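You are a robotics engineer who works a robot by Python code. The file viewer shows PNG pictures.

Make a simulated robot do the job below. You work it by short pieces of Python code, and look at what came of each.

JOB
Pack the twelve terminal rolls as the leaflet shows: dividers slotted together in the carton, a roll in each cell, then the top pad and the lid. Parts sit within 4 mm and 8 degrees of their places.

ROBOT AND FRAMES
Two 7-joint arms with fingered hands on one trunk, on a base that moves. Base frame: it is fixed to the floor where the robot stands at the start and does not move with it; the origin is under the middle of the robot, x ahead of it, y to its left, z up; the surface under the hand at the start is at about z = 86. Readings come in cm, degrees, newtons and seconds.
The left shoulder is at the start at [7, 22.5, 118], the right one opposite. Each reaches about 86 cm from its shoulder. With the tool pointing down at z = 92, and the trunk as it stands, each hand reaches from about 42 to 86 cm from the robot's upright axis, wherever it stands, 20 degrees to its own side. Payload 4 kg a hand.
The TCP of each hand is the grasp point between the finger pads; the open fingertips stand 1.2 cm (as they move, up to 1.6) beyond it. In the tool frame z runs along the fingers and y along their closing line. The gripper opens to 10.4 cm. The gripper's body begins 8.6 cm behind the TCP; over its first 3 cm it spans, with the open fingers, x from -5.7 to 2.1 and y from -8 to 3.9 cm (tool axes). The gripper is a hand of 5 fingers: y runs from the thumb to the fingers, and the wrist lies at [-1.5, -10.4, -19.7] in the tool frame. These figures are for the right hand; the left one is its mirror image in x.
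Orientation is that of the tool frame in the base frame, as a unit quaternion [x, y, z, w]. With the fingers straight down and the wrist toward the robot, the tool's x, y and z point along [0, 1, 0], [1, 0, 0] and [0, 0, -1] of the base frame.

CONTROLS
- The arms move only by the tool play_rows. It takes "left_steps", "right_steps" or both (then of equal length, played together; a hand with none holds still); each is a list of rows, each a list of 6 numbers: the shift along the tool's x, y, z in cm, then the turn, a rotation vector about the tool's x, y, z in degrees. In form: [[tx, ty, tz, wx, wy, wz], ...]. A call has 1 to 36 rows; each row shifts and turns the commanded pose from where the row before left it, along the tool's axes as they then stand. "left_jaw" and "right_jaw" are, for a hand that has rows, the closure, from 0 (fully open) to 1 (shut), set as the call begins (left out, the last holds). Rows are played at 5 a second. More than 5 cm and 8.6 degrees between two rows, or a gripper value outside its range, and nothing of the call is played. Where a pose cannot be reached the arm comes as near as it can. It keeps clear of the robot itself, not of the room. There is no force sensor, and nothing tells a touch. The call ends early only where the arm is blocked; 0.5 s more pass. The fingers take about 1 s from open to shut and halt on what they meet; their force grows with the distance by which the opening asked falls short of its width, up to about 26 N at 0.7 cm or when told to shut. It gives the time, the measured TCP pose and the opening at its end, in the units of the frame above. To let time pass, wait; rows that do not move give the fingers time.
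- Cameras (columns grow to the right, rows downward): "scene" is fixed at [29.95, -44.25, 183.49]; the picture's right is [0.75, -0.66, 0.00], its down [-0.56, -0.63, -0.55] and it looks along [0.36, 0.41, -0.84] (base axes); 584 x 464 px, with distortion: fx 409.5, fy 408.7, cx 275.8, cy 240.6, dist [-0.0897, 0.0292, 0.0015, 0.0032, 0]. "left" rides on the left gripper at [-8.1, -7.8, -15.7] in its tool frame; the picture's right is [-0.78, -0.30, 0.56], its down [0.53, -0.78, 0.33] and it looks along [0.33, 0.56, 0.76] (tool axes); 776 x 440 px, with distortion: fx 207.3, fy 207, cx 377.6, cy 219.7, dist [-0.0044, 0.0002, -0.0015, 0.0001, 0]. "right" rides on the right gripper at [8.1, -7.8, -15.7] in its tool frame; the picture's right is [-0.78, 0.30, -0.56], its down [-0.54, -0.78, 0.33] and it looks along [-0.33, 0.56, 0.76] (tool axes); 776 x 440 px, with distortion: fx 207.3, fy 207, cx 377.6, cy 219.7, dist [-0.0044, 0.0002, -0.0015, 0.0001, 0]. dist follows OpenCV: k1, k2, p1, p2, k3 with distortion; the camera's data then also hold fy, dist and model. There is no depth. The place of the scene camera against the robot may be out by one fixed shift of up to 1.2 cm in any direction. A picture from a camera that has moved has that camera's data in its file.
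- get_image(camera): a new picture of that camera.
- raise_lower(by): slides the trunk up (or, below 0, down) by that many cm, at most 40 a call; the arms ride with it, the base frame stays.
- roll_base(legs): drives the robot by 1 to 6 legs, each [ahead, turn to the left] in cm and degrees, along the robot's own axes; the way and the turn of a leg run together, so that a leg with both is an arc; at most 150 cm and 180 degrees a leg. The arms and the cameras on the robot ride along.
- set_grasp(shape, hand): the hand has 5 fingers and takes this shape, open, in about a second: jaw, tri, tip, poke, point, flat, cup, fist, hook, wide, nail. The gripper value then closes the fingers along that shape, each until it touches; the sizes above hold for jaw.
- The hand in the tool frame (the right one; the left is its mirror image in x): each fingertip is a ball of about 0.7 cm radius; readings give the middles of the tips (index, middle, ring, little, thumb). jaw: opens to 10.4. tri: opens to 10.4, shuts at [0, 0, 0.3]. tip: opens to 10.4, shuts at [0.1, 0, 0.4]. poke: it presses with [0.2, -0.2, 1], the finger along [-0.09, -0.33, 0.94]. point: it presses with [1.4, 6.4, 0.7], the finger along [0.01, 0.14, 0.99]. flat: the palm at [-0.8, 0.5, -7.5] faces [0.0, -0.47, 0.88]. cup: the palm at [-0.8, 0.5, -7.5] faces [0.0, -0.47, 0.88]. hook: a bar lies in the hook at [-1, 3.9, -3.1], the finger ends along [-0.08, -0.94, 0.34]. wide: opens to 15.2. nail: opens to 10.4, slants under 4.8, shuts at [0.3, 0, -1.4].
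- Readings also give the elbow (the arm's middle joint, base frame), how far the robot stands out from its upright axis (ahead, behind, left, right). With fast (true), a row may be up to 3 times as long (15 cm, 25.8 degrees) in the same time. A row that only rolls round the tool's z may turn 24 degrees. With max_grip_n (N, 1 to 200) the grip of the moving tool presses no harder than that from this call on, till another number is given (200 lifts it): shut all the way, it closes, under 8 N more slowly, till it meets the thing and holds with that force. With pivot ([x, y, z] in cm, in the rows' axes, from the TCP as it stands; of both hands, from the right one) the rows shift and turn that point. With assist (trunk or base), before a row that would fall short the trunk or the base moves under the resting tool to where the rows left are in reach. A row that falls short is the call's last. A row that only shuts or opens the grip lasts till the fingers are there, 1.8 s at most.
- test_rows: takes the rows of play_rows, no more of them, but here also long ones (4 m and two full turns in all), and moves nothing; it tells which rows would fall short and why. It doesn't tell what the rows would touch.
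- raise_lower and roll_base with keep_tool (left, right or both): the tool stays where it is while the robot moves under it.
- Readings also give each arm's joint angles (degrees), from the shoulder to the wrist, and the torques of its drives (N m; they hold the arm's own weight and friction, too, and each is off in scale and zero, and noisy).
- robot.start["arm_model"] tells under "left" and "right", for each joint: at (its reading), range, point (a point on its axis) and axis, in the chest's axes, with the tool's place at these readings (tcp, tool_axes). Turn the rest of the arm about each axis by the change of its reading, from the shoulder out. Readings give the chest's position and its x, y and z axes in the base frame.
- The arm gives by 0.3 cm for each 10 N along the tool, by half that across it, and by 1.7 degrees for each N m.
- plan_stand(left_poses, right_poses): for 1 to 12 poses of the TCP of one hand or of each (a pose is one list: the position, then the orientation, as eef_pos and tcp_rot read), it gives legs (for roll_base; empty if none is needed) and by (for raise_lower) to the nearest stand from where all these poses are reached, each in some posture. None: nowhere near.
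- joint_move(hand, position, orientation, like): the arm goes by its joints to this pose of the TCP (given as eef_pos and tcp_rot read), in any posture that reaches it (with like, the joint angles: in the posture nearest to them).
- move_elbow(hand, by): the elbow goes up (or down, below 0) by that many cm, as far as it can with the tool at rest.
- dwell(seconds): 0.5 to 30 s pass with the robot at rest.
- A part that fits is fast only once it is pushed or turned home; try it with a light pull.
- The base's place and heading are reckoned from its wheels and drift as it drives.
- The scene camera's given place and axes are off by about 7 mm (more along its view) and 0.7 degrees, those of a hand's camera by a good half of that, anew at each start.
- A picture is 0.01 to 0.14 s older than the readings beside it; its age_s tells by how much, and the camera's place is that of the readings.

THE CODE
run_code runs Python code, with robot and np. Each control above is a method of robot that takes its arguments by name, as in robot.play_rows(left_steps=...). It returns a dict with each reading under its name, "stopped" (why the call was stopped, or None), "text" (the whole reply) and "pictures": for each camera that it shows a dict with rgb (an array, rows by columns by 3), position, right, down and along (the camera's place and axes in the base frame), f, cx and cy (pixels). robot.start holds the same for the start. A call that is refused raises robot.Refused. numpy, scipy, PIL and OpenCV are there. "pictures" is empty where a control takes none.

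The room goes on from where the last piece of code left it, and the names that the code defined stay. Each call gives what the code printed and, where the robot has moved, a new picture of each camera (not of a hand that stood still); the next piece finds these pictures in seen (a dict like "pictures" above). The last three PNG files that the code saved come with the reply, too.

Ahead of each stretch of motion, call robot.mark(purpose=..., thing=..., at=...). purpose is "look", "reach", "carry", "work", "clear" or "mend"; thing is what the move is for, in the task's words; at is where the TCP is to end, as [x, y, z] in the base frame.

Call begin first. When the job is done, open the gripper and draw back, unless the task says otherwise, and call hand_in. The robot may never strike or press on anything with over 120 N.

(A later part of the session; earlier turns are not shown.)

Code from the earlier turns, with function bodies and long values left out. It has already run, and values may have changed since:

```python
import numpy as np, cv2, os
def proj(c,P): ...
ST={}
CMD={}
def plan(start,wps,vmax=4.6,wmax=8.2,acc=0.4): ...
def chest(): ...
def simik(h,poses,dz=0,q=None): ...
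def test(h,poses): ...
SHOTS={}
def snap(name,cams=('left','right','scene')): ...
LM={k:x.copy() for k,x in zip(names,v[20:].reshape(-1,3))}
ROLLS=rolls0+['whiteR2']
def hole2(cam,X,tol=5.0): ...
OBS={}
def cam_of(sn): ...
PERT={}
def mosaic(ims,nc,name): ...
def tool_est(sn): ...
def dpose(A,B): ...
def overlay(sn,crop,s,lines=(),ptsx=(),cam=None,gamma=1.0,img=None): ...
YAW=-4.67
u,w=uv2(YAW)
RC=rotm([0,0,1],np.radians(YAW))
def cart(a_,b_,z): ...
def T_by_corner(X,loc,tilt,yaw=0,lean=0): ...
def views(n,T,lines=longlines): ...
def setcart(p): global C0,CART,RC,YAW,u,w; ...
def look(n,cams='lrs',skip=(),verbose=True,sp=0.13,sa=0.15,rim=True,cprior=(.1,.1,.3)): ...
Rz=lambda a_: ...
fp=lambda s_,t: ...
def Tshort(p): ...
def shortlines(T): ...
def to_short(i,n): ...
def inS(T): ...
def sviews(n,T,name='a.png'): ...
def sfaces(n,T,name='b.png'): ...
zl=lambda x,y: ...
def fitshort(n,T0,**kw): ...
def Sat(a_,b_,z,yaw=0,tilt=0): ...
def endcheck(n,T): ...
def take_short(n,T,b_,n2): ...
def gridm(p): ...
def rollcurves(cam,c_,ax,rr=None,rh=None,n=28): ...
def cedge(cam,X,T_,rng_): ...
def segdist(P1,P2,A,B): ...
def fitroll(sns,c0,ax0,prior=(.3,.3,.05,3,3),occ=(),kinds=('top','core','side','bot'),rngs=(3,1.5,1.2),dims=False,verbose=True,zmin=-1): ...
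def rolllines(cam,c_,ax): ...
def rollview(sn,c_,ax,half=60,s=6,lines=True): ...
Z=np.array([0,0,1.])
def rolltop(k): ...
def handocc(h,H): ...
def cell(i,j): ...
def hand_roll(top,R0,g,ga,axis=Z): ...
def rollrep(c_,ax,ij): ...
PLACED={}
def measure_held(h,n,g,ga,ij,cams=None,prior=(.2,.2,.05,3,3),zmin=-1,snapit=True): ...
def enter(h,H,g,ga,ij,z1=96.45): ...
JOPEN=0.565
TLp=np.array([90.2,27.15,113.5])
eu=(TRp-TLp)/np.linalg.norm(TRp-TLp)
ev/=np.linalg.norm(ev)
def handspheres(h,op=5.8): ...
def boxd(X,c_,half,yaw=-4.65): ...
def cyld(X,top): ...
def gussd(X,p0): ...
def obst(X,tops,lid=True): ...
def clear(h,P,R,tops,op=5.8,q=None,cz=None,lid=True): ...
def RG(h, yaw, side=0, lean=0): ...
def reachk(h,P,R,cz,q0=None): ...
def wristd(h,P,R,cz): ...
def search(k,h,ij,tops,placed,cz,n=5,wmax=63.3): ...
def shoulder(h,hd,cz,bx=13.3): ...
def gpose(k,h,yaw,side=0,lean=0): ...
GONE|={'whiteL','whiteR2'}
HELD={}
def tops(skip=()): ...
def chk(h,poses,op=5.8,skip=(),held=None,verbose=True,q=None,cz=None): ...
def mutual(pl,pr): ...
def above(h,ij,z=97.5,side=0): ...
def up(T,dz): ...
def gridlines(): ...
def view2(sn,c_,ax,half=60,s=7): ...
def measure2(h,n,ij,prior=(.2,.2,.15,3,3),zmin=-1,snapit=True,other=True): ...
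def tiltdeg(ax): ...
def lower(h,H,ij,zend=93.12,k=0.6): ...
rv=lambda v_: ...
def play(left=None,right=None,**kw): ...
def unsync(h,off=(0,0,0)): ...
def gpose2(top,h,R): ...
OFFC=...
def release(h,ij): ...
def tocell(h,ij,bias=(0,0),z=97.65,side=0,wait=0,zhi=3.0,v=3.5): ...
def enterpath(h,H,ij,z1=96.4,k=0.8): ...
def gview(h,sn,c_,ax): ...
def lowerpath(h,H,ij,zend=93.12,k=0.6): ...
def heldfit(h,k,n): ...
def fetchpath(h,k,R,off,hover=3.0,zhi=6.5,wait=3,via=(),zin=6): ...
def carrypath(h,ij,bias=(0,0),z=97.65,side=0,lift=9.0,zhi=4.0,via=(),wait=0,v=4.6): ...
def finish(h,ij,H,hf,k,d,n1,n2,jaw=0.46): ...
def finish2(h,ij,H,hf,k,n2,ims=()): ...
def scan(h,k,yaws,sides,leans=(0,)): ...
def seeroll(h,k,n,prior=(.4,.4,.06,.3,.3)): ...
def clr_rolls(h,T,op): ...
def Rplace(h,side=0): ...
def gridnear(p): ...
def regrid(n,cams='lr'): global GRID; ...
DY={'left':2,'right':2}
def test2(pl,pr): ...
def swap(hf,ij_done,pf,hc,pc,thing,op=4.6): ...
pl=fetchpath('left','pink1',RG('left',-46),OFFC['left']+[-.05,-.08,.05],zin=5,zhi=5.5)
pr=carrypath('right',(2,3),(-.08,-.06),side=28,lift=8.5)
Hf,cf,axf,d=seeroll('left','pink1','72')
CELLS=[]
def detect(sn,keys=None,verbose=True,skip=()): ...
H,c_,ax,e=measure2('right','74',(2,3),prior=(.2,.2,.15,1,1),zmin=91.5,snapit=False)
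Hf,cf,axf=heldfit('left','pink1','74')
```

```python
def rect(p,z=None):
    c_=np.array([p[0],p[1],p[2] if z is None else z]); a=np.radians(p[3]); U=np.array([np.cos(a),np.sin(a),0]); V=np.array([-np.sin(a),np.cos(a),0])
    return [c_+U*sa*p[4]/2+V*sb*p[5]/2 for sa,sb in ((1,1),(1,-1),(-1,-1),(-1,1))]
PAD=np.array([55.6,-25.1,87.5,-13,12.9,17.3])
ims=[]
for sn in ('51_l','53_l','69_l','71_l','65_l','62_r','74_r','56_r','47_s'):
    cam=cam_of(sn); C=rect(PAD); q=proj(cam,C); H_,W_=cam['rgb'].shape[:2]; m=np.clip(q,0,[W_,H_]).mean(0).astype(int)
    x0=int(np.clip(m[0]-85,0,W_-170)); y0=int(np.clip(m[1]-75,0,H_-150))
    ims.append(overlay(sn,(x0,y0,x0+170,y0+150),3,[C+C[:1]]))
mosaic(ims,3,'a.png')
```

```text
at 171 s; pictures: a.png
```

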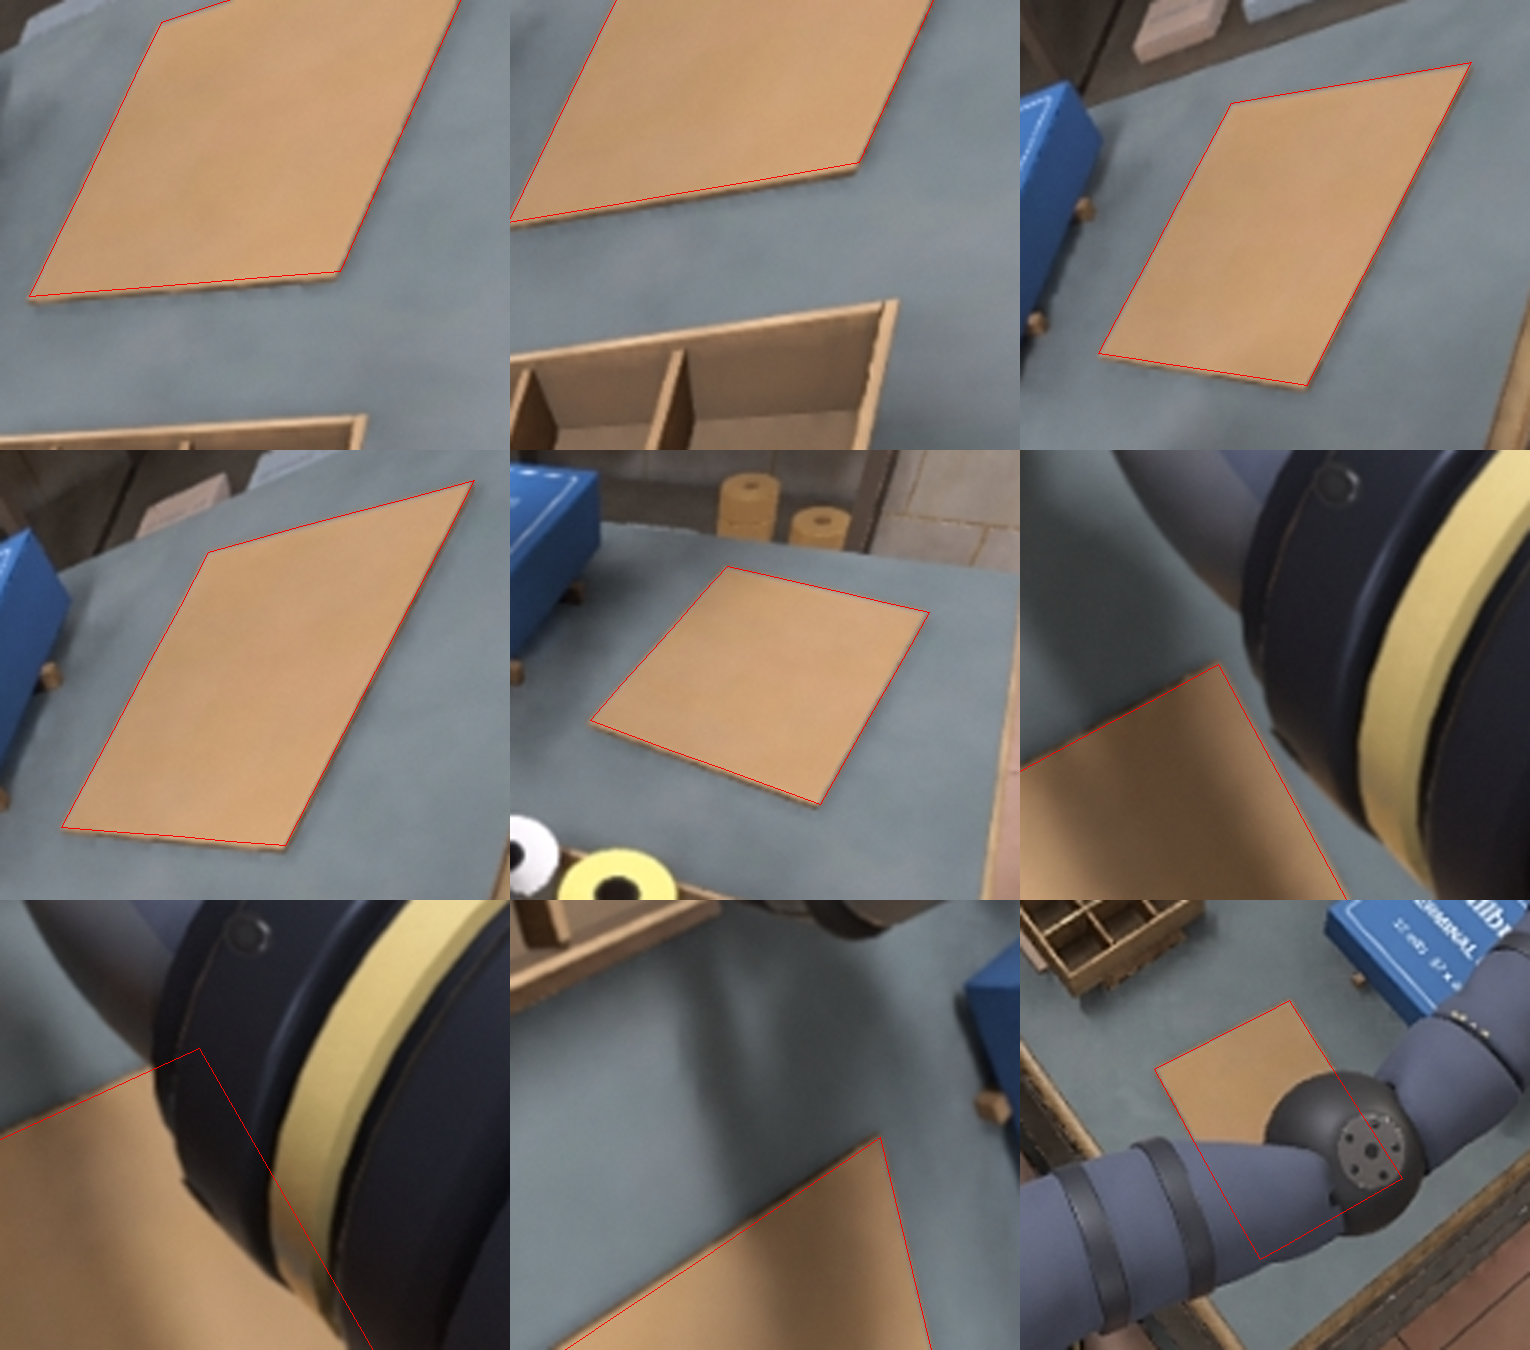

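```python
print([ (j['range']) for j in robot.start['arm_model']['right']['joints']] if 'joints' in robot.start['arm_model']['right'] else robot.start['arm_model']['right'].keys())
Gp=(np.array([55.6,-25.1,87.4]),RG('right',-13)); Pp=(cart(0,0,93.4),RG('right',YAW)); Gl=(np.array([76.7,-25.75,89.5]),RG('right',YAW)); Pl=(cart(0,0,90.8),RG('right',YAW))
for dz in (0,4,8,12):
    q=None; o=[]
    prev=CMD['right']
    for nm,T in (('pad',Gp),('padput',Pp),('lid',Gl),('lidput',Pl)):
        ps=plan(prev,[(*up(prev,8),3),(*up(T,8),3),(*T,0)]); q,we,mm=simik('right',ps,dz,q); prev=T; o.append(f"{nm} e{we} m{mm} q{q.round().astype(int).tolist()}")
    print(dz,*o,sep='\n   ')
```

```text
dict_keys(['at', 'range', 'point', 'axis', 'slides', 'tcp', 'tool_axes'])
0
   pad e0.0 m2.9 q[51, 67, -70, 137, -149, 84, -97]
   padput e0.0 m1.0 q[74, 13, -83, 116, -140, 107, -83]
   lid e0.02 m3.6 q[68, 48, -73, 93, -133, 67, -127]
   lidput e0.0 m4.3 q[71, 13, -85, 115, -144, 105, -83]
4
   pad e0.0 m3.8 q[44, 65, -71, 134, -156, 80, -96]
   padput e0.0 m1.0 q[66, 13, -83, 115, -148, 106, -86]
   lid e0.02 m3.7 q[62, 47, -70, 91, -137, 64, -127]
   lidput e0.0 m4.8 q[63, 14, -85, 113, -152, 104, -86]
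8
   pad e0.01 m1.4 q[37, 63, -70, 130, -163, 77, -96]
   padput e0.0 m1.0 q[55, 13, -79, 112, -159, 105, -93]
   lid e0.0 m3.2 q[53, 44, -63, 88, -143, 63, -130]
   lidput e0.0 m1.7 q[53, 13, -81, 110, -162, 102, -93]
12
   pad e0.38 m1.0 q[91, 50, -141, 124, -163, 64, -58]
   padput e0.03 m1.0 q[90, 6, -120, 109, -136, 79, -57]
   lid e0.01 m19.9 q[90, 39, -127, 83, -134, 37, -96]
   lidput e0.0 m19.7 q[86, 6, -121, 107, -139, 78, -57]
at 171 s; pictures: none, as the robot has not moved
```

```python
o,Rc=chest()
q0=np.array([82.5,28.1,-94.6,26.8,100.5,-34.4,35.4]); S0=(np.array([94.9,34.5,99.]),RG('left',30,30))
res=[]
for lean in (0,5,10):
  for side in (40,45,50,55,60,65):
    for yaw in (30,40,45,50,55,60,65,70):
        G=gpose2(rolltop('pinkL'),'left',RG('left',yaw,side,lean)); q,we,mm=simik('left',plan(S0,[(*up(G,2),1),(*G,0)]),0,q0.copy())
        if we<0.1:
            c=clear('left',*G,{},5.4,q,o[2]); res.append((c[0],lean,side,yaw,c[1],mm,q.round().astype(int).tolist()))
for r in sorted(res,reverse=True)[:25]: print(r)
print(sorted([r for r in res if r[2]<=50],reverse=True)[:8])
```

```text
(np.float64(2.21), 10, 65, 55, 'panel', np.float64(20.6), [65, 18, -54, 23, -23, -8, 147])
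(np.float64(2.21), 10, 60, 55, 'panel', np.float64(22.9), [72, 20, -82, 25, 1, -13, 148])
(np.float64(2.2), 10, 55, 55, 'panel', np.float64(23.1), [77, 20, -101, 25, 21, -15, 142])
(np.float64(2.15), 10, 65, 50, 'rail', np.float64(10.4), [69, 16, -69, 12, 26, 4, 110])
(np.float64(2.15), 10, 60, 50, 'rail', np.float64(16.8), [71, 19, -77, 19, 22, -4, 120])
(np.float64(2.15), 10, 55, 50, 'rail', np.float64(18.5), [76, 19, -99, 20, 36, -7, 123])
(np.float64(2.12), 5, 65, 50, 'rail', np.float64(6.1), [75, 14, -125, 8, 61, 7, 134])
(np.float64(2.12), 5, 60, 50, 'rail', np.float64(13.9), [75, 18, -99, 16, 97, -3, 69])
(np.float64(2.12), 5, 55, 50, 'rail', np.float64(12.1), [77, 17, -99, 14, 90, -8, 73])
(np.float64(2.09), 5, 65, 55, 'panel', np.float64(20.0), [69, 20, -71, 22, 3, -8, 141])
(np.float64(2.09), 5, 60, 55, 'panel', np.float64(21.1), [75, 20, -95, 23, 24, -11, 140])
(np.float64(1.98), 0, 65, 55, 'panel', np.float64(18.4), [73, 20, -90, 20, 32, -6, 134])
(np.float64(1.98), 0, 60, 55, 'panel', np.float64(17.7), [78, 19, -109, 20, 61, -8, 120])
(np.float64(1.95), 10, 65, 60, 'panel', np.float64(7.4), [68, 20, -75, 26, -19, -18, 165])
(np.float64(1.95), 10, 60, 60, 'panel', np.float64(14.1), [74, 20, -93, 28, 2, -21, 158])
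(np.float64(1.95), 10, 55, 60, 'panel', np.float64(22.3), [78, 19, -106, 27, 21, -22, 150])
(np.float64(1.83), 5, 65, 60, 'panel', np.float64(12.2), [71, 20, -82, 26, -3, -16, 160])
(np.float64(1.83), 5, 60, 60, 'panel', np.float64(19.3), [76, 20, -99, 27, 17, -18, 153])
(np.float64(1.72), 0, 65, 60, 'panel', np.float64(17.1), [74, 21, -91, 26, 14, -15, 155])
(np.float64(1.71), 0, 60, 60, 'panel', np.float64(22.5), [78, 19, -107, 25, 37, -15, 145])
(np.float64(1.7), 10, 65, 65, 'panel', np.float64(1.9), [71, 19, -88, 27, -11, -25, 170])
(np.float64(1.7), 10, 60, 65, 'panel', np.float64(9.9), [76, 18, -100, 28, 7, -27, 162])
(np.float64(1.63), 10, 55, 65, 'panel', np.float64(19.0), [79, 17, -110, 26, 23, -28, 153])
(np.float64(1.6), 5, 55, 55, 'panel', np.float64(20.0), [79, 18, -110, 22, 48, -12, 128])
(np.float64(1.58), 5, 65, 65, 'panel', np.float64(5.0), [73, 20, -92, 28, 0, -24, 167])
[(np.float64(1.54), 10, 50, 50, 'panel', np.float64(17.5), [80, 18, -112, 20, 58, -10, 111]), (np.float64(1.13), 10, 50, 55, 'panel', np.float64(21.3), [80, 18, -113, 23, 42, -17, 131]), (np.float64(0.65), 10, 50, 60, 'panel', np.float64(22.1), [81, 16, -115, 24, 38, -23, 138]), (np.float64(0.53), 5, 50, 50, 'panel', np.float64(5.2), [77, 13, -96, 7, 94, -14, 62]), (np.float64(0.18), 10, 45, 50, 'panel', np.float64(13.2), [80, 15, -111, 15, 73, -15, 93]), (np.float64(0.08), 10, 50, 65, 'panel', np.float64(20.5), [81, 14, -116, 22, 39, -28, 141]), (np.float64(0.05), 5, 50, 55, 'panel', np.float64(16.0), [80, 16, -113, 18, 67, -16, 108]), (np.float64(-0.29), 10, 45, 55, 'panel', np.float64(16.5), [81, 14, -116, 19, 59, -20, 114])]
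at 171 s; pictures: none, as the robot has not moved
```

```python
T2=dict(tops()); T2.pop('pinkL',None); T2[(2,1)]=cart(*cell(2,1)[0],93.11); T2[(2,3)]=cart(*cell(2,3)[0],93.11)
def clr3(h,T,op,T2):
    s=handspheres(h,op); X=T[0]+s[:,:3]@T[1].T; D={k:round(float((d-s[:,3]).min()),2) for k,d in obst(X,T2).items()}
    return sorted([(v,k) for k,v in D.items()])[:2]
qg=np.array([75,20,-95,23,24,-11,140.])
for lean,side in ((0,57),(5,55),(8,52)):
  Rg=RG('left',54,side,lean); G=gpose2(rolltop('pinkL'),'left',Rg); print('grasp',lean,side,clear('left',*G,{},5.4))
  for yaw in (YAW+45,YAW-45):
    R=RG('left',yaw,side,lean); A=gpose2(cart(*cell(2,0)[0],93.15),'left',R); out=[]
    for dz in (0,4,8,12,16):
        ps=plan((np.array([85,40,101.]),Rg),[(*up(A,8),3),(*A,0)]); q,we,mm=simik('left',ps,dz,qg.copy()); out.append(f"dz{dz} e{we} m{mm} {q.round().astype(int).tolist()}")
    print('  ',round(yaw),clr3('left',A,4.0,T2),*out,sep='\n      ')
print(robot.start['arm_model']['left']['range'])
```

```text
grasp 0 57 (np.float64(1.93), 'panel')
  
      40
      [(0.26, 'carton'), (0.54, '(2, 1)')]
      dz0 e6.12 m1.0 [36, 53, -84, 143, -25, -82, 153]
      dz4 e4.13 m1.0 [43, 54, -96, 142, -26, -83, 159]
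      dz8 e1.66 m1.0 [43, 52, -101, 136, -31, -81, 165]
      dz12 e0.0 m3.1 [36, 51, -99, 129, -36, -76, 167]
      dz16 e0.0 m3.2 [29, 49, -95, 122, -41, -72, 169]
  
      -50
      [(-1.01, '(1, 0)'), (-0.04, 'carton')]
      dz0 e0.02 m16.7 [73, 57, -95, 100, 147, -49, -21]
      dz4 e0.01 m1.0 [99, 45, -139, 97, 8, 44, 122]
      dz8 e0.01 m6.7 [91, 44, -136, 92, 8, 44, 119]
      dz12 e0.01 m20.6 [73, 47, -115, 86, -12, 45, 130]
      dz16 e0.0 m14.6 [56, 46, -95, 80, -28, 50, 137]
grasp 5 55 (np.float64(1.7), 'panel')
  
      40
      [(0.03, 'carton'), (0.54, '(2, 1)')]
      dz0 e6.14 m1.0 [42, 50, -92, 143, -28, -89, 151]
      dz4 e4.03 m1.0 [45, 51, -99, 142, -29, -88, 156]
      dz8 e1.55 m1.0 [43, 50, -103, 135, -33, -85, 161]
      dz12 e0.0 m3.4 [37, 49, -101, 129, -38, -81, 163]
      dz16 e0.0 m6.6 [30, 47, -97, 121, -42, -76, 165]
  
      -50
      [(-1.01, '(1, 0)'), (0.03, 'carton')]
      dz0 e0.02 m1.0 [102, 51, -136, 102, 5, 42, 124]
      dz4 e0.01 m1.0 [99, 47, -139, 98, 12, 43, 114]
      dz8 e0.02 m20.6 [83, 50, -124, 93, -3, 43, 122]
      dz12 e0.0 m19.6 [62, 51, -99, 88, -23, 46, 132]
      dz16 e0.01 m12.7 [45, 47, -79, 81, -38, 52, 137]
grasp 8 52 (np.float64(1.35), 'panel')
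  
      40
      [(-0.1, 'carton'), (0.54, '(2, 1)')]
      dz0 e5.92 m1.0 [48, 47, -97, 143, -26, -95, 150]
      dz4 e4.02 m1.0 [47, 49, -101, 142, -27, -92, 153]
      dz8 e1.6 m1.0 [46, 48, -105, 136, -32, -90, 158]
      dz12 e0.0 m3.2 [40, 47, -104, 129, -36, -85, 160]
      dz16 e0.0 m9.5 [33, 46, -100, 121, -41, -81, 162]
  
      -50
      [(-0.67, '(1, 0)'), (-0.1, 'carton')]
      dz0 e0.02 m1.0 [102, 52, -135, 104, 4, 40, 121]
      dz4 e0.02 m1.0 [99, 48, -139, 100, 13, 40, 110]
      dz8 e0.01 m20.9 [83, 51, -123, 95, -3, 40, 118]
      dz12 e0.0 m22.2 [61, 52, -98, 90, -24, 43, 129]
      dz16 e0.01 m14.4 [43, 48, -77, 83, -40, 50, 135]
[[-66.0, 170.0], [-23.0, 147.0], [-147.0, 147.0], [2.0, 144.0], [-164.0, 164.0], [-115.0, 115.0], [-172.0, 172.0]]
at 171 s; pictures: none, as the robot has not moved
```

```python
s=handspheres('left',4.0)
for lean,side in ((0,57),(5,55),(8,52),(10,52),(12,50)):
  G=gpose2(rolltop('pinkL'),'left',RG('left',52,side,lean)); print('lean',lean,'side',side,'grasp',clear('left',*G,{},5.4))
  for yaw in (-60,-55,-50,-45,-40,-35,-30):
    R=RG('left',yaw,side,lean); o=''
    for zt in np.arange(93.15,95.5,.1):
        A=gpose2(cart(*cell(2,0)[0],zt),'left',R); X=A[0]+s[:,:3]@A[1].T; D={k:(d-s[:,3]) for k,d in obst(X,T2).items()}
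        k=min(D,key=lambda k:D[k].min())
        if not o: o=f"at floor {D[k].min():.2f} {k} sphere {D[k].argmin()//4}.{D[k].argmin()%4}"
        if D[k].min()>-0.05: break
    print('   ',yaw,o,'free from',round(zt-93.15,2))
print(ST['left_fingertips'])
```

```text
lean 0 side 57 grasp (np.float64(2.13), 'panel')
    -60 at floor -1.49 (1, 0) sphere 8.3 free from 1.6
    -55 at floor -1.35 (1, 0) sphere 8.3 free from 1.5
    -50 at floor -1.03 (1, 0) sphere 8.3 free from 1.5
    -45 at floor -0.67 (1, 0) sphere 8.3 free from 1.4
    -40 at floor -0.65 (1, 0) sphere 0.2 free from 1.2
    -35 at floor -0.74 (1, 0) sphere 0.1 free from 1.2
    -30 at floor -0.96 (1, 0) sphere 0.1 free from 1.4
lean 5 side 55 grasp (np.float64(1.93), 'panel')
    -60 at floor -1.08 (1, 0) sphere 8.3 free from 1.1
    -55 at floor -1.08 (1, 0) sphere 8.3 free from 1.1
    -50 at floor -1.03 (1, 0) sphere 8.3 free from 1.1
    -45 at floor -0.66 (1, 0) sphere 8.3 free from 1.0
    -40 at floor -0.46 (1, 0) sphere 0.1 free from 0.7
    -35 at floor -0.70 (1, 0) sphere 0.1 free from 1.0
    -30 at floor -0.75 (1, 0) sphere 0.1 free from 1.1
lean 8 side 52 grasp (np.float64(1.5), 'panel')
    -60 at floor -0.67 (1, 0) sphere 8.3 free from 0.7
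    -55 at floor -0.67 (1, 0) sphere 8.3 free from 0.7
    -50 at floor -0.67 (1, 0) sphere 8.3 free from 0.7
    -45 at floor -0.53 (1, 0) sphere 8.3 free from 0.6
    -40 at floor -0.37 (1, 0) sphere 0.1 free from 0.5
    -35 at floor -0.54 (1, 0) sphere 0.1 free from 0.8
    -30 at floor -0.57 (1, 0) sphere 0.1 free from 1.0
lean 10 side 52 grasp (np.float64(1.94), 'panel')
    -60 at floor -0.58 (1, 0) sphere 8.3 free from 0.6
    -55 at floor -0.58 (1, 0) sphere 8.3 free from 0.6
    -50 at floor -0.58 (1, 0) sphere 8.3 free from 0.6
    -45 at floor -0.45 (1, 0) sphere 8.3 free from 0.5
    -40 at floor -0.30 (1, 0) sphere 0.1 free from 0.4
    -35 at floor -0.44 (1, 0) sphere 0.1 free from 0.7
    -30 at floor -0.47 (1, 0) sphere 0.1 free from 0.8
lean 12 side 50 grasp (np.float64(1.85), 'panel')
    -60 at floor -0.32 (1, 0) sphere 8.3 free from 0.3
    -55 at floor -0.32 (1, 0) sphere 8.3 free from 0.3
    -50 at floor -0.32 (1, 0) sphere 8.3 free from 0.3
    -45 at floor -0.28 carton sphere 3.0 free from 0.3
    -40 at floor -0.28 carton sphere 3.0 free from 0.3
    -35 at floor -0.32 (1, 0) sphere 0.1 free from 0.6
    -30 at floor -0.42 (1, 0) sphere 0.0 free from 0.7
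[[-0.07, 2.29, 0.56], [0.92, -0.41, -4.94], [2.48, -0.69, -5.63], [3.74, -0.72, -6.29], [-0.01, -2.72, 0.3]]
at 171 s; pictures: none, as the robot has not moved
```

```python
def slide(sn,c_,z):
    p=cam_of(sn)['position']; return p+(c_-p)*(z-p[2])/(c_[2]-p[2])
cf2=slide('74_l',cf,92.77); HELD['left']=((cf2-Hf[0])@Hf[1],Z@Hf[1]); print(HELD['left'],cf2)
robot.mark(purpose='carry',thing='pink roll',at=(CMD['right'][0]-[0,0,.42]).round(1).tolist())
T=(CMD['right'][0]+u*.04+w*.06-[0,0,.42],CMD['right'][1])
play(right=plan(CMD['right'],[(*T,0,0.25)]))
snap('75'); look('75')
c2,ax2=fitroll(['75_l','75_r'],c_-[0,0,.42],ax,prior=(.2,.2,.2,1,1),occ=handocc('right',tool_est('75_r'))+[(X-Z*1.8,X-Z*5,2.15) for X in PLACED.values()],zmin=91.5); rollrep(c2,ax2,(2,3))
assert c2[2]<93.35
unsync('right',OFFC['right']); Hp=(np.array([55.6,-25.1,92.5]),RG('right',-13))
pr=[CMD['right']]*3+plan(CMD['right'],[(*up(CMD['right'],1.8),0.5,0.9),(*up(CMD['right'],5.5),3,3.0),(*up(Hp,4),3,4.0),(*Hp,0,2.0)])
DY['left']=1
pl=carrypath('left',(2,1),(-.08,.06),lift=8.0,wait=4,zhi=3.0,v=2.5,z=97.7)
PLACED[(2,3)]=cart(*cell(2,3)[0],93.11); print(clr_rolls('left',above('left',(2,1),93.12),4.0))
swap('right',(2,3),pr,'left',pl,'pink roll')
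H,c_,ax,e=measure2('left','76',(2,1),prior=(.2,.2,.1,1.5,1.5))
```

```text
(array([-0.08, -0.19, -0.28]), array([ 0., -0., -1.])) [58.01 17.29 92.77]
right t 172.1 P [52.78 -3.66 92.63] dP [0.26 0.07 0.27] dR [-0.28 -0.13  0.07] w 3.46 q [53.1, 48.6, -62.8, 125.1, -106.4, 56.6, -145.4] cz 117.08
 look 75 carton [57.97  2.89 -4.78] {'75_l': (8, 0.3, 12, 0.04), '75_r': (5, 0.16, 7, 0.04), '75_s': (6, 0.14, 11, 0.07)}
  roll dx [ 0.05 -0.    0.04  0.33 -0.13] sd [0.01 0.01 0.01 0.27 0.39] {'ltop': (19, 0.05), 'lcore': (12, 0.17), 'lside': (2, 0.3), 'rtop': (15, 0.06), 'rcore': (12, 0.22), 'rside': (2, 0.01)}
  top [-4.6  -6.9  93.22] bottom-cell [-0.03 -0.08] bottom z 87.52 tilt [-0.15  0.06] cell [-4.56 -6.83] [4.22 4.21]
[(0.29, '(2, 2)'), (0.31, 'carton'), (0.36, '(1, 2)')]
right 11 rows; ik 0.02 margin 2.8 dq 9.0 clear (np.float64(3.63), '(1, 3)') end (np.float64(4.2), 'table') held  q [  56.   67.  -65.  140. -140.   90.  -99.]
left 15 rows; ik 0.02 margin 10.6 dq 5.5 clear (np.float64(2.08), '(1, 0)') end (np.float64(3.36), '(1, 1)') held (np.float64(0.58), 'carton') q [ 104.   46. -105.  133.   66.  -52.   49.]
mutual 12.8
left t 176.5 P [53.64  5.57 97.32] dP [-0.1   0.02 -0.1 ] dR [-0.12 -0.14 -0.26] w 3.36 q [102.0, 46.1, -103.2, 133.5, 65.6, -53.4, 48.2] cz 117.1
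right t 176.5 P [ 55.94 -24.8   92.48] dP [ 0.34  0.3  -0.02] dR [0.2  0.3  0.25] w 4.37 q [55.8, 66.7, -64.2, 139.4, -139.3, 89.5, -100.0] cz 117.1
 look 76 carton [57.95  2.9  -4.77] {'76_l': (3, 0.11, 9, 0.07), '76_r': (1, 0.01, 4, 0.2), '76_s': (6, 0.12, 14, 0.25)}
  hand-cmd [ 0.03 -0.08  0.1  -0.05 -0.24 -0.33]
  roll dx [ 0.15  0.01 -0.1   0.74  1.32] sd [0.05 0.02 0.07 0.26 0.27] {'ltop': (11, 0.26), 'lcore': (12, 0.04), 'lside': (5, 0.02), 'lbot': (11, 0.15)}
  top [-4.43  2.31 97.69] bottom-cell [0.03 0.06] bottom z 91.99 tilt [ 1.13 -0.6 ] cell [-4.57  2.31] [4.2 4.2]
  held (array([ 0.04, -0.1 , -0.18]), array([ 0.01,  0.02, -1.  ]))
at 177 s; pictures: scene, right, left, a.png
```

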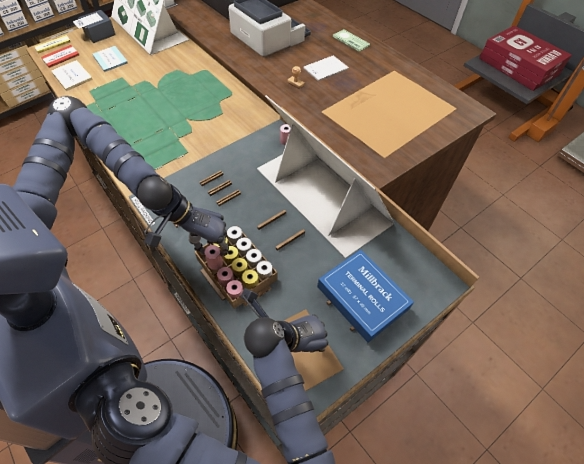

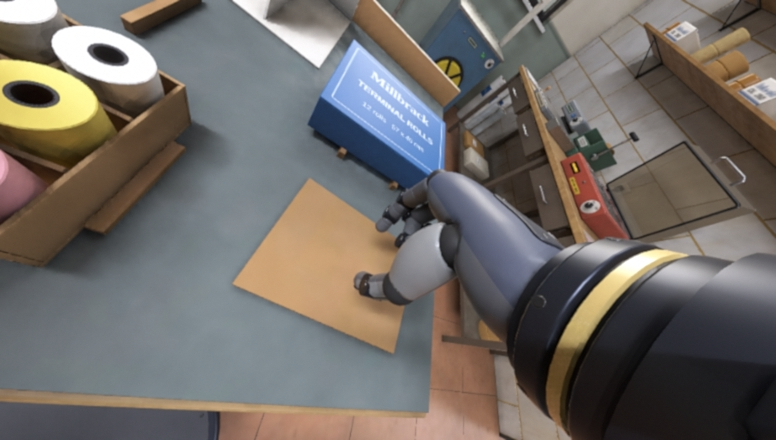

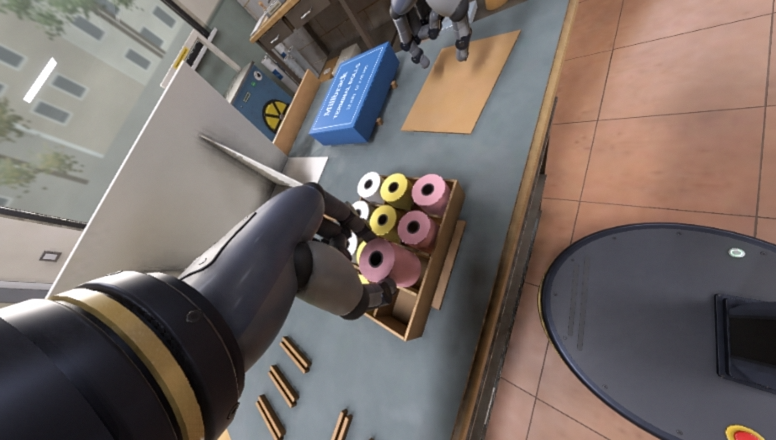

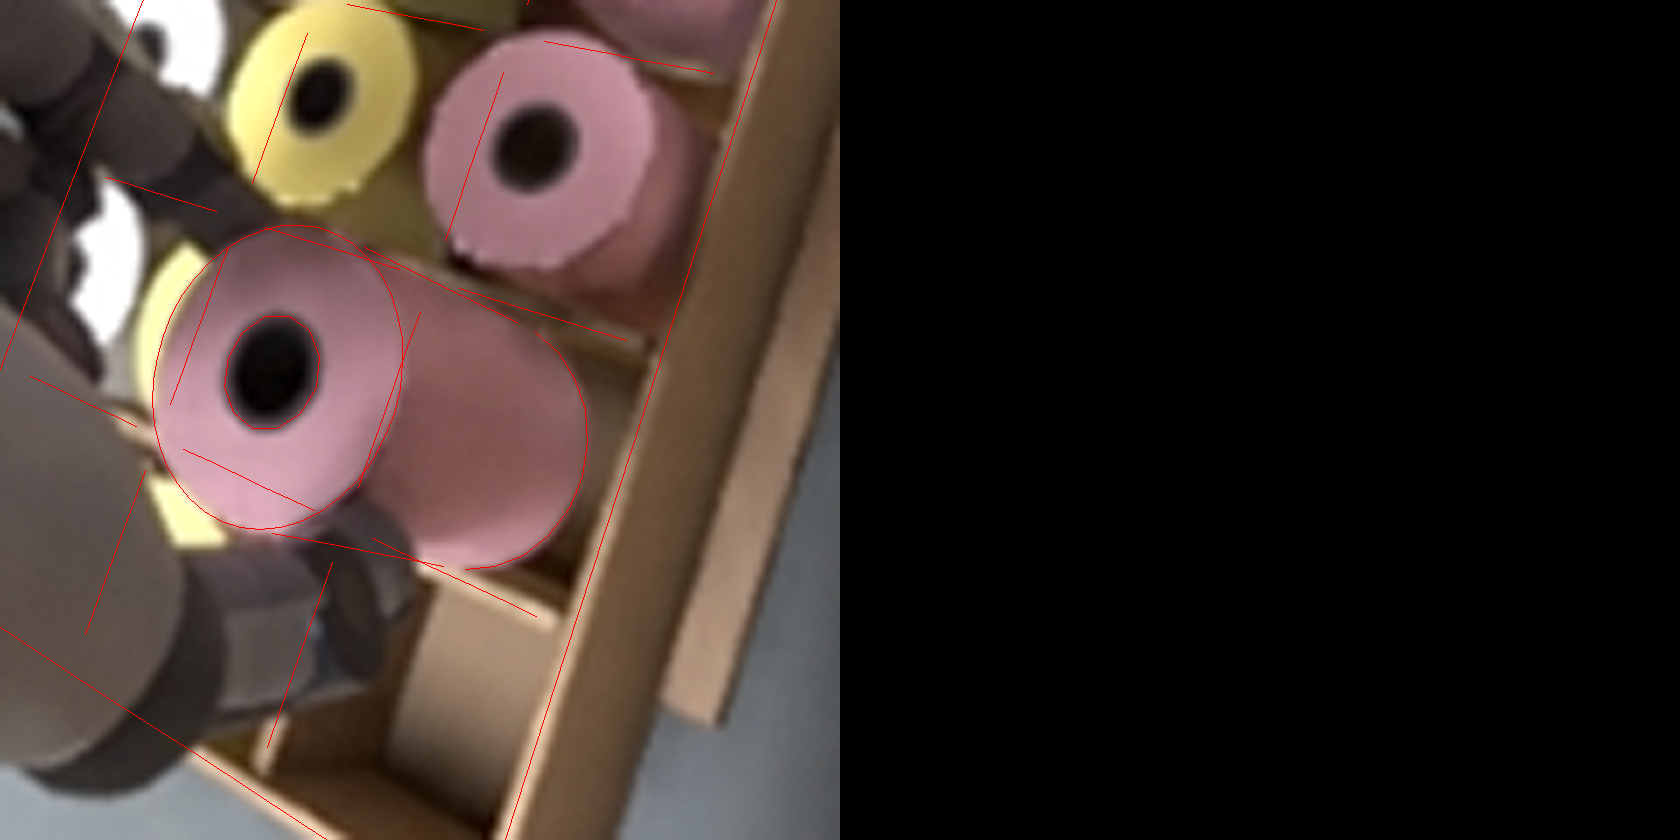

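```python
HELD['left']=(np.array([0,-.13,-.23]),HELD['left'][1]); g0=HELD['left']
play(left=enterpath('left',H,(2,1)))
H,c_,ax,e=measure2('left','77',(2,1),prior=(.2,.2,.15,2,2),zmin=91.5); im1=view2('77_l',c_,ax)
if c_[2]<96.75 and tiltdeg(ax)<3.5:
    HELD['left']=((g0[0]+HELD['left'][0])/2,HELD['left'][1]); lowerpath.__defaults__=(93.12,0.6)
    H,c_,ax=finish2('left',(2,1),H,None,None,'78',[im1])
```

```text
left t 178.1 P [53.57  5.51 95.97] dP [-0.11  0.03 -0.2 ] dR [-0.11  0.17  0.07] w 3.36 q [99.5, 46.5, -103.9, 134.3, 60.8, -52.7, 50.0] cz 117.1
 look 77 carton [57.96  2.88 -4.7 ] {'77_l': (2, 0.08, 8, 0.05), '77_r': (1, 0.03, 5, 0.14), '77_s': (6, 0.12, 13, 0.19)}
  hand-cmd [-0.06 -0.05 -0.02  0.05  0.18  0.06]
  roll dx [ 0.01 -0.01  0.02 -0.21  0.05] sd [0.08 0.02 0.11 0.5  0.81] {'ltop': (9, 0.19), 'lcore': (12, 0.07), 'lside': (6, 0.12)}
  top [-4.62  2.27 96.4 ] bottom-cell [-0.08 -0.06] bottom z 90.7 tilt [0.21 0.18] cell [-4.55  2.31] [4.23 4.2 ]
  held (array([ 0.  , -0.12, -0.25]), array([ 0.02,  0.02, -1.  ]))
left t 179.5 P [53.74  5.66 92.71] dP [ 0.05  0.2  -0.17] dR [-0.04  0.32  0.07] w 3.36 q [95.0, 46.1, -106.7, 133.2, 53.4, -50.7, 51.8] cz 117.42
 look 78 carton [57.96  2.91 -4.71] {'78_l': (2, 0.05, 7, 0.27), '78_r': (1, 0.03, 4, 0.16), '78_s': (6, 0.12, 9, 0.17)}
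  hand-cmd [ 0.09  0.09 -0.02 -0.02  0.34  0.01]
  roll dx [-0.06 -0.01  0.08  1.26 -0.48] sd [0.08 0.02 0.11 1.65 0.71] {'ltop': (12, 0.17), 'lcore': (12, 0.05), 'lside': (2, 0.69)}
  top [-4.54  2.37 93.18] bottom-cell [0.01 0.16] bottom z 87.48 tilt [ 0.   -1.03] cell [-4.55  2.31] [4.24 4.2 ]
  held (array([-0.05, -0.15, -0.31]), array([-0.01,  0.03, -1.  ]))
at 179 s; pictures: scene, left, a.png
```

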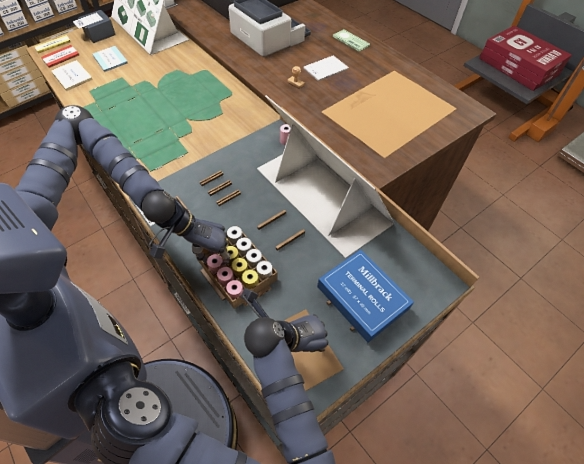

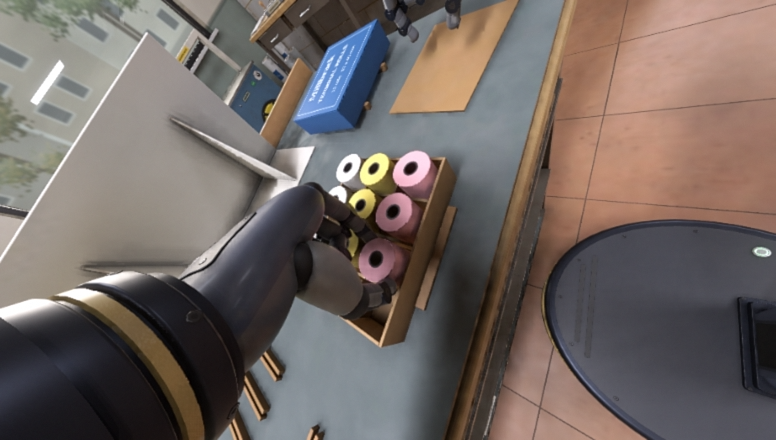

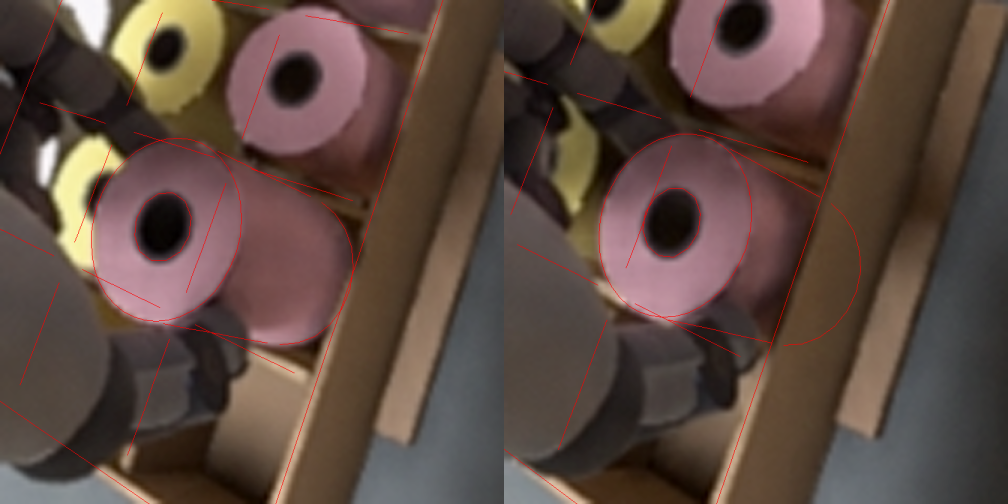

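```python
L=[[TLp,TLp+ev*29.7],[TLp,TLp+eu*41.7],rolllines(cam_of('62_l'),rolltop('pinkL'),Z)[0]]
rail=[np.array([104.7,-1,92.5])+u*(-.8)+w*t for t in (10,42)]; L.append(rail); L.append([p-[0,0,5.3] for p in rail])
ims=[overlay('62_l',(330,100,776,440),2,L),overlay('60_l',(330,100,776,440),2,L),overlay('45_l',(150,0,596,340),2,L),overlay('72_l',(0,0,446,340),2,L)]
mosaic(ims,2,'a.png')
for sn in ('60_l','61_l','62_l'):
    c2,ax2=fitroll([sn],rolltop('pinkL'),Z,prior=(.4,.4,.05,.3,.3)); print(sn,c2,dpose(tool_est(sn),SHOTS[sn]['tool']))
```

```text
roll dx [ 0.11  0.   -0.14 -0.34  0.01] sd [0.04 0.01 0.06 0.2  0.2 ] {'ltop': (28, 0.05), 'lcore': (12, 0.14), 'lside': (18, 0.11), 'lbot': (9, 0.16)}
60_l [101.69  30.88  92.67] [-0.02  0.03 -0.05  0.02 -0.15 -0.12]
  roll dx [ 0.09 -0.   -0.1  -0.3  -0.13] sd [0.03 0.01 0.04 0.17 0.2 ] {'ltop': (28, 0.08), 'lcore': (12, 0.08), 'lside': (17, 0.08), 'lbot': (9, 0.13)}
61_l [101.67  30.87  92.71] [ 0.03  0.05  0.02  0.12 -0.05 -0.14]
  roll dx [ 0.09 -0.01 -0.1  -0.24 -0.1 ] sd [0.03 0.01 0.04 0.17 0.2 ] {'ltop': (28, 0.07), 'lcore': (12, 0.09), 'lside': (17, 0.09), 'lbot': (9, 0.1)}
62_l [101.67  30.87  92.71] [ 0.03  0.03  0.02  0.11 -0.06 -0.12]
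at 179 s; pictures: a.png
```

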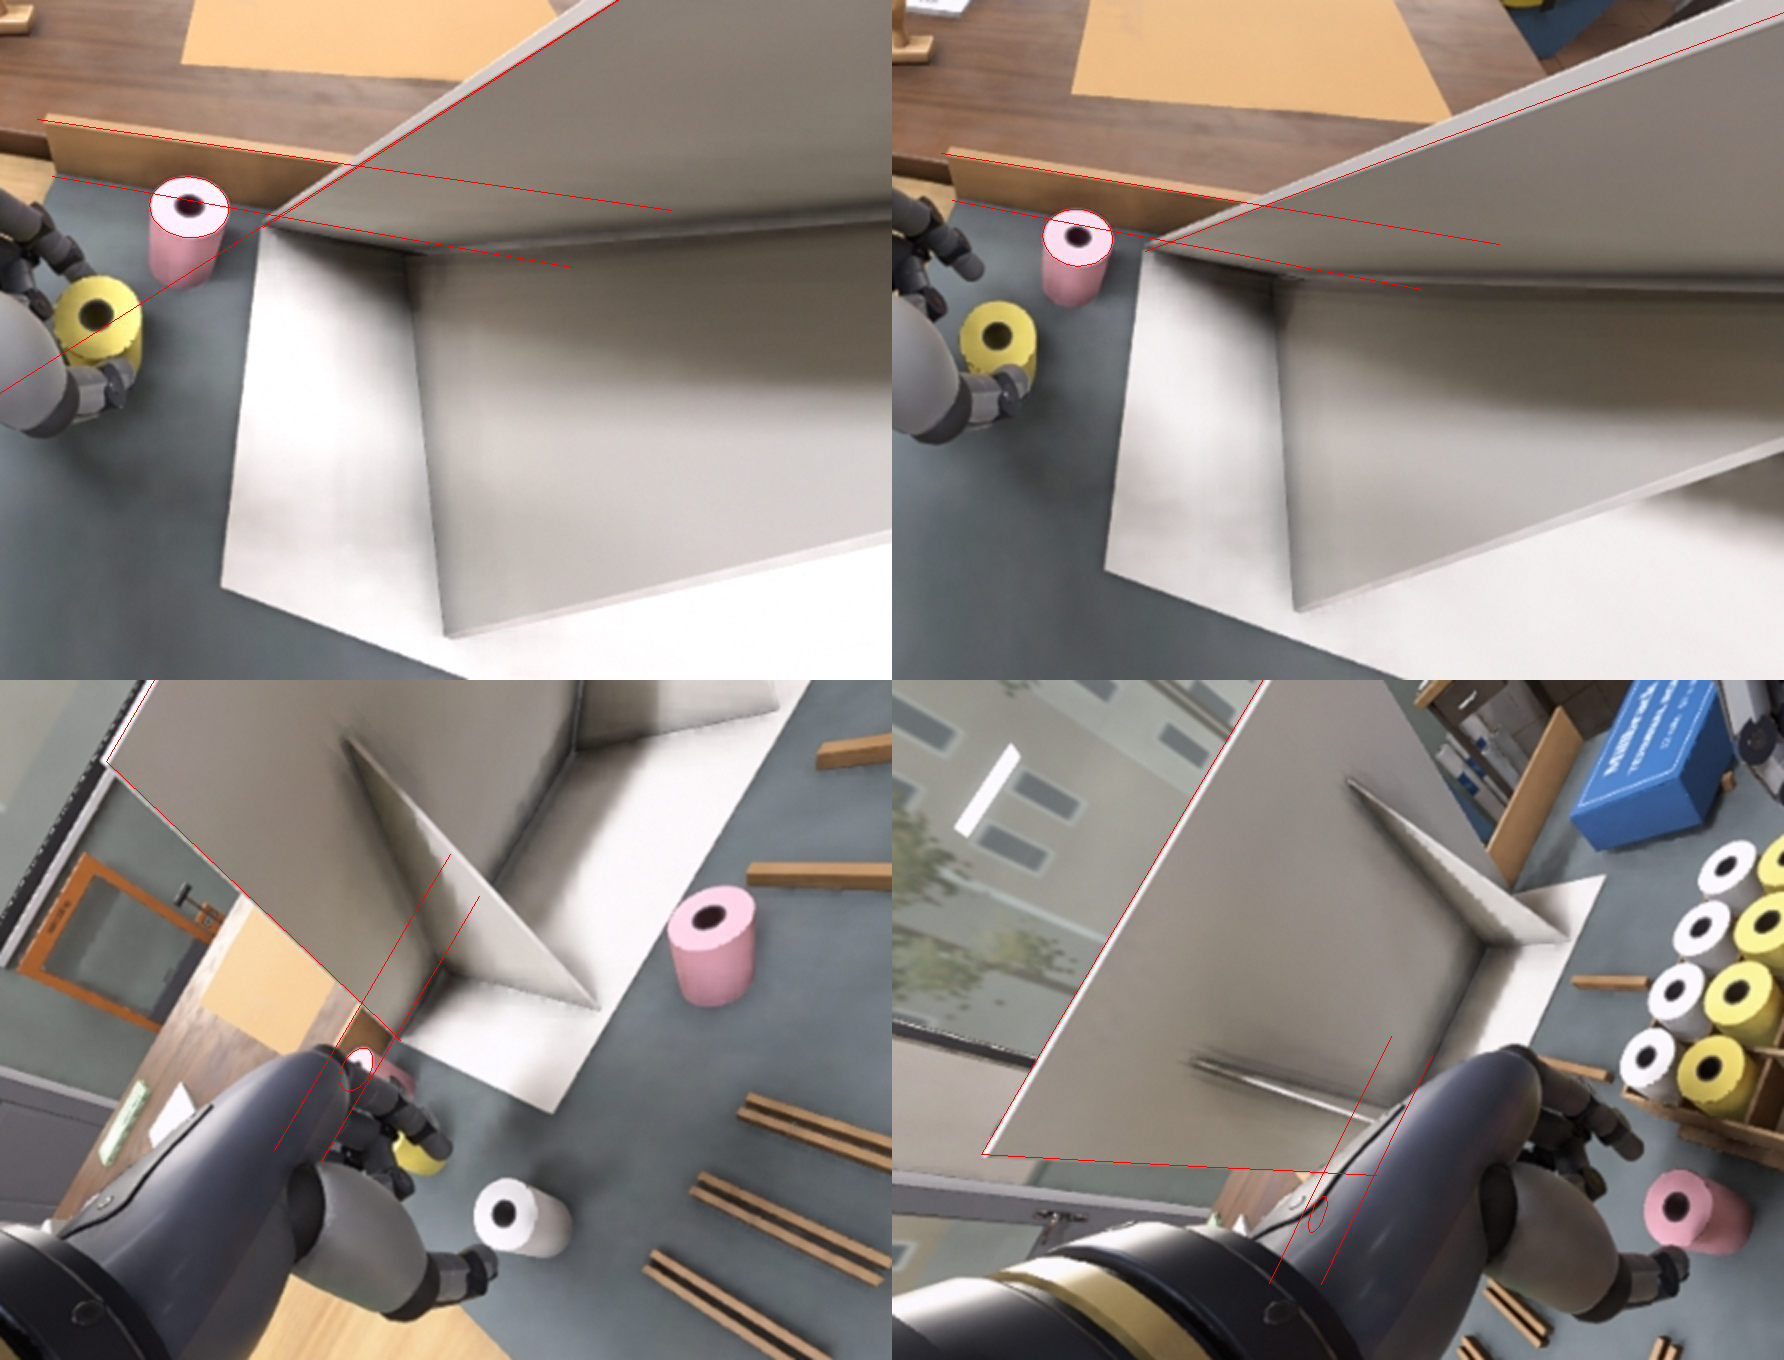

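```python
PLACED[(2,1)]=cart(*cell(2,1)[0],93.11)
LM['pinkL'][:2]=[101.61,30.87]
unsync('left',OFFC['left']+[0,.05,-.05])
for yaw,side in ((54,58),(54,55),(52,58),(56,60)):
    Rg=RG('left',yaw,side); G=gpose2(rolltop('pinkL'),'left',Rg); ap=np.array([np.sin(np.radians(yaw)),-np.cos(np.radians(yaw)),0])
    Pre=(G[0]-ap*4.2+[0,0,.2],Rg)
    pl=[CMD['left']]*3+plan(CMD['left'],[(*up(CMD['left'],1.8),0.5,0.9),(*up(CMD['left'],6.5),3,3.0),(np.array([76,36.,99]),RG('left',5,32),8,4.6),(G[0]-ap*11+[0,0,2],Rg,3,4.6),(*Pre,0,2.0)])
    full=pl+plan(Pre,[(*G,0,.9)])
    print(yaw,side); chk('left',full[6:],5.6,skip=[(2,1),'pinkL']); print(test('left',full)[:400])
```

```text
54 58
left 24 rows; ik 0.02 margin 11.0 dq 30.7 clear (np.float64(1.99), 'panel') end (np.float64(1.99), 'panel') held  q [ 76.  18. -96.  17.  71. -11.  96.]
every row is in reach
left fingertips at the last pose, as now bent (base frame): [[103.1, 32.7, 92.0], [96.9, 34.1, 94.6], [95.7, 34.8, 93.6], [94.8, 35.4, 92.9], [100.2, 28.8, 92.1]]
54 55
left 24 rows; ik 0.02 margin 10.9 dq 27.5 clear (np.float64(1.24), 'panel') end (np.float64(1.24), 'panel') held  q [ 77.  16. -95.  14.  78. -14.  86.]
every row is in reach
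left fingertips at the last pose, as now bent (base frame): [[103.1, 32.7, 92.1], [97.0, 34.0, 95.0], [95.7, 34.8, 94.0], [94.8, 35.3, 93.3], [100.2, 28.8, 92.1]]
52 58
left 24 rows; ik 0.02 margin 8.9 dq 31.8 clear (np.float64(2.1), 'panel') end (np.float64(2.1), 'panel') held  q [ 75.  15. -88.  11.  95. -11.  64.]
every row is in reach
left fingertips at the last pose, as now bent (base frame): [[103.2, 32.7, 92.0], [97.0, 34.2, 94.6], [95.8, 35.0, 93.6], [94.9, 35.6, 92.9], [100.1, 28.9, 92.1]]
56 60
left 24 rows; ik 0.02 margin 11.1 dq 30.2 clear (np.float64(1.88), 'panel') end (np.float64(1.88), 'panel') held  q [ 75.  19. -90.  21.  45. -12. 118.]
every row is in reach
left fingertips at the last pose, as now bent (base frame): [[103.0, 32.8, 92.1], [96.7, 34.0, 94.4], [95.5, 34.7, 93.4], [94.6, 35.2, 92.6], [100.2, 28.8, 92.1]]
at 179 s; pictures: scene
```

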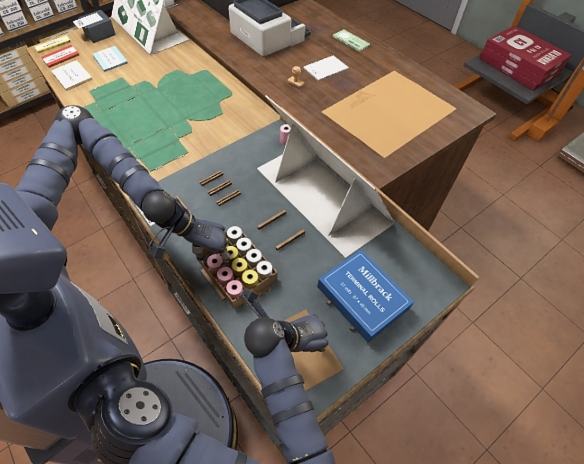

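```python
yaw,side=54,58
Rg=RG('left',yaw,side); G=gpose2(rolltop('pinkL'),'left',Rg); ap=np.array([np.sin(np.radians(yaw)),-np.cos(np.radians(yaw)),0])
Pre=(G[0]-ap*4.2+[0,0,.2],Rg)
pl=[CMD['left']]*3+plan(CMD['left'],[(*up(CMD['left'],1.8),0.5,0.9),(*up(CMD['left'],6.5),3,3.0),(np.array([76,36.,99]),RG('left',5,32),8,4.6),(G[0]-ap*11+[0,0,2],Rg,3,4.0),(*Pre,0,1.8)])
robot.mark(purpose='reach',thing='pink roll',at=G[0].round(1).tolist())
play(left=pl,left_jaw=JOPEN)
snap('79'); look('79',rim=True)
Hf,cf,axf,d=seeroll('left','pinkL','79')
mosaic([gview('left','79_l',cf,axf),overlay('79_s',(200,70,320,190),7)],2,'a.png')
```

```text
left t 186.0 P [97.9  33.6  92.43] dP [-0.12 -0.04 -0.04] dR [ 0.05  0.22 -0.26] w 4.44 q [73.8, 32.9, -86.8, 42.3, 35.9, -18.2, 123.6] cz 117.25
 look 79 carton [57.97  2.89 -4.74] {'79_l': (1, 0.0, 0, 0), '79_r': (1, 0.02, 5, 0.11), '79_s': (10, 0.25, 15, 0.19)}
  roll dx [ 0.03 -0.   -0.02 -0.2   0.07] sd [0.03 0.01 0.03 0.16 0.22] {'ltop': (28, 0.08), 'lcore': (12, 0.17), 'lside': (18, 0.07), 'lbot': (4, 0.1)}
  left pinkL roll [101.64  30.87  92.79] to go [ 3.43 -2.54 -0.3 ] hand-cmd [-0.01  0.07  0.08 -0.02  0.15 -0.09]
at 186 s; pictures: scene, left, a.png
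```

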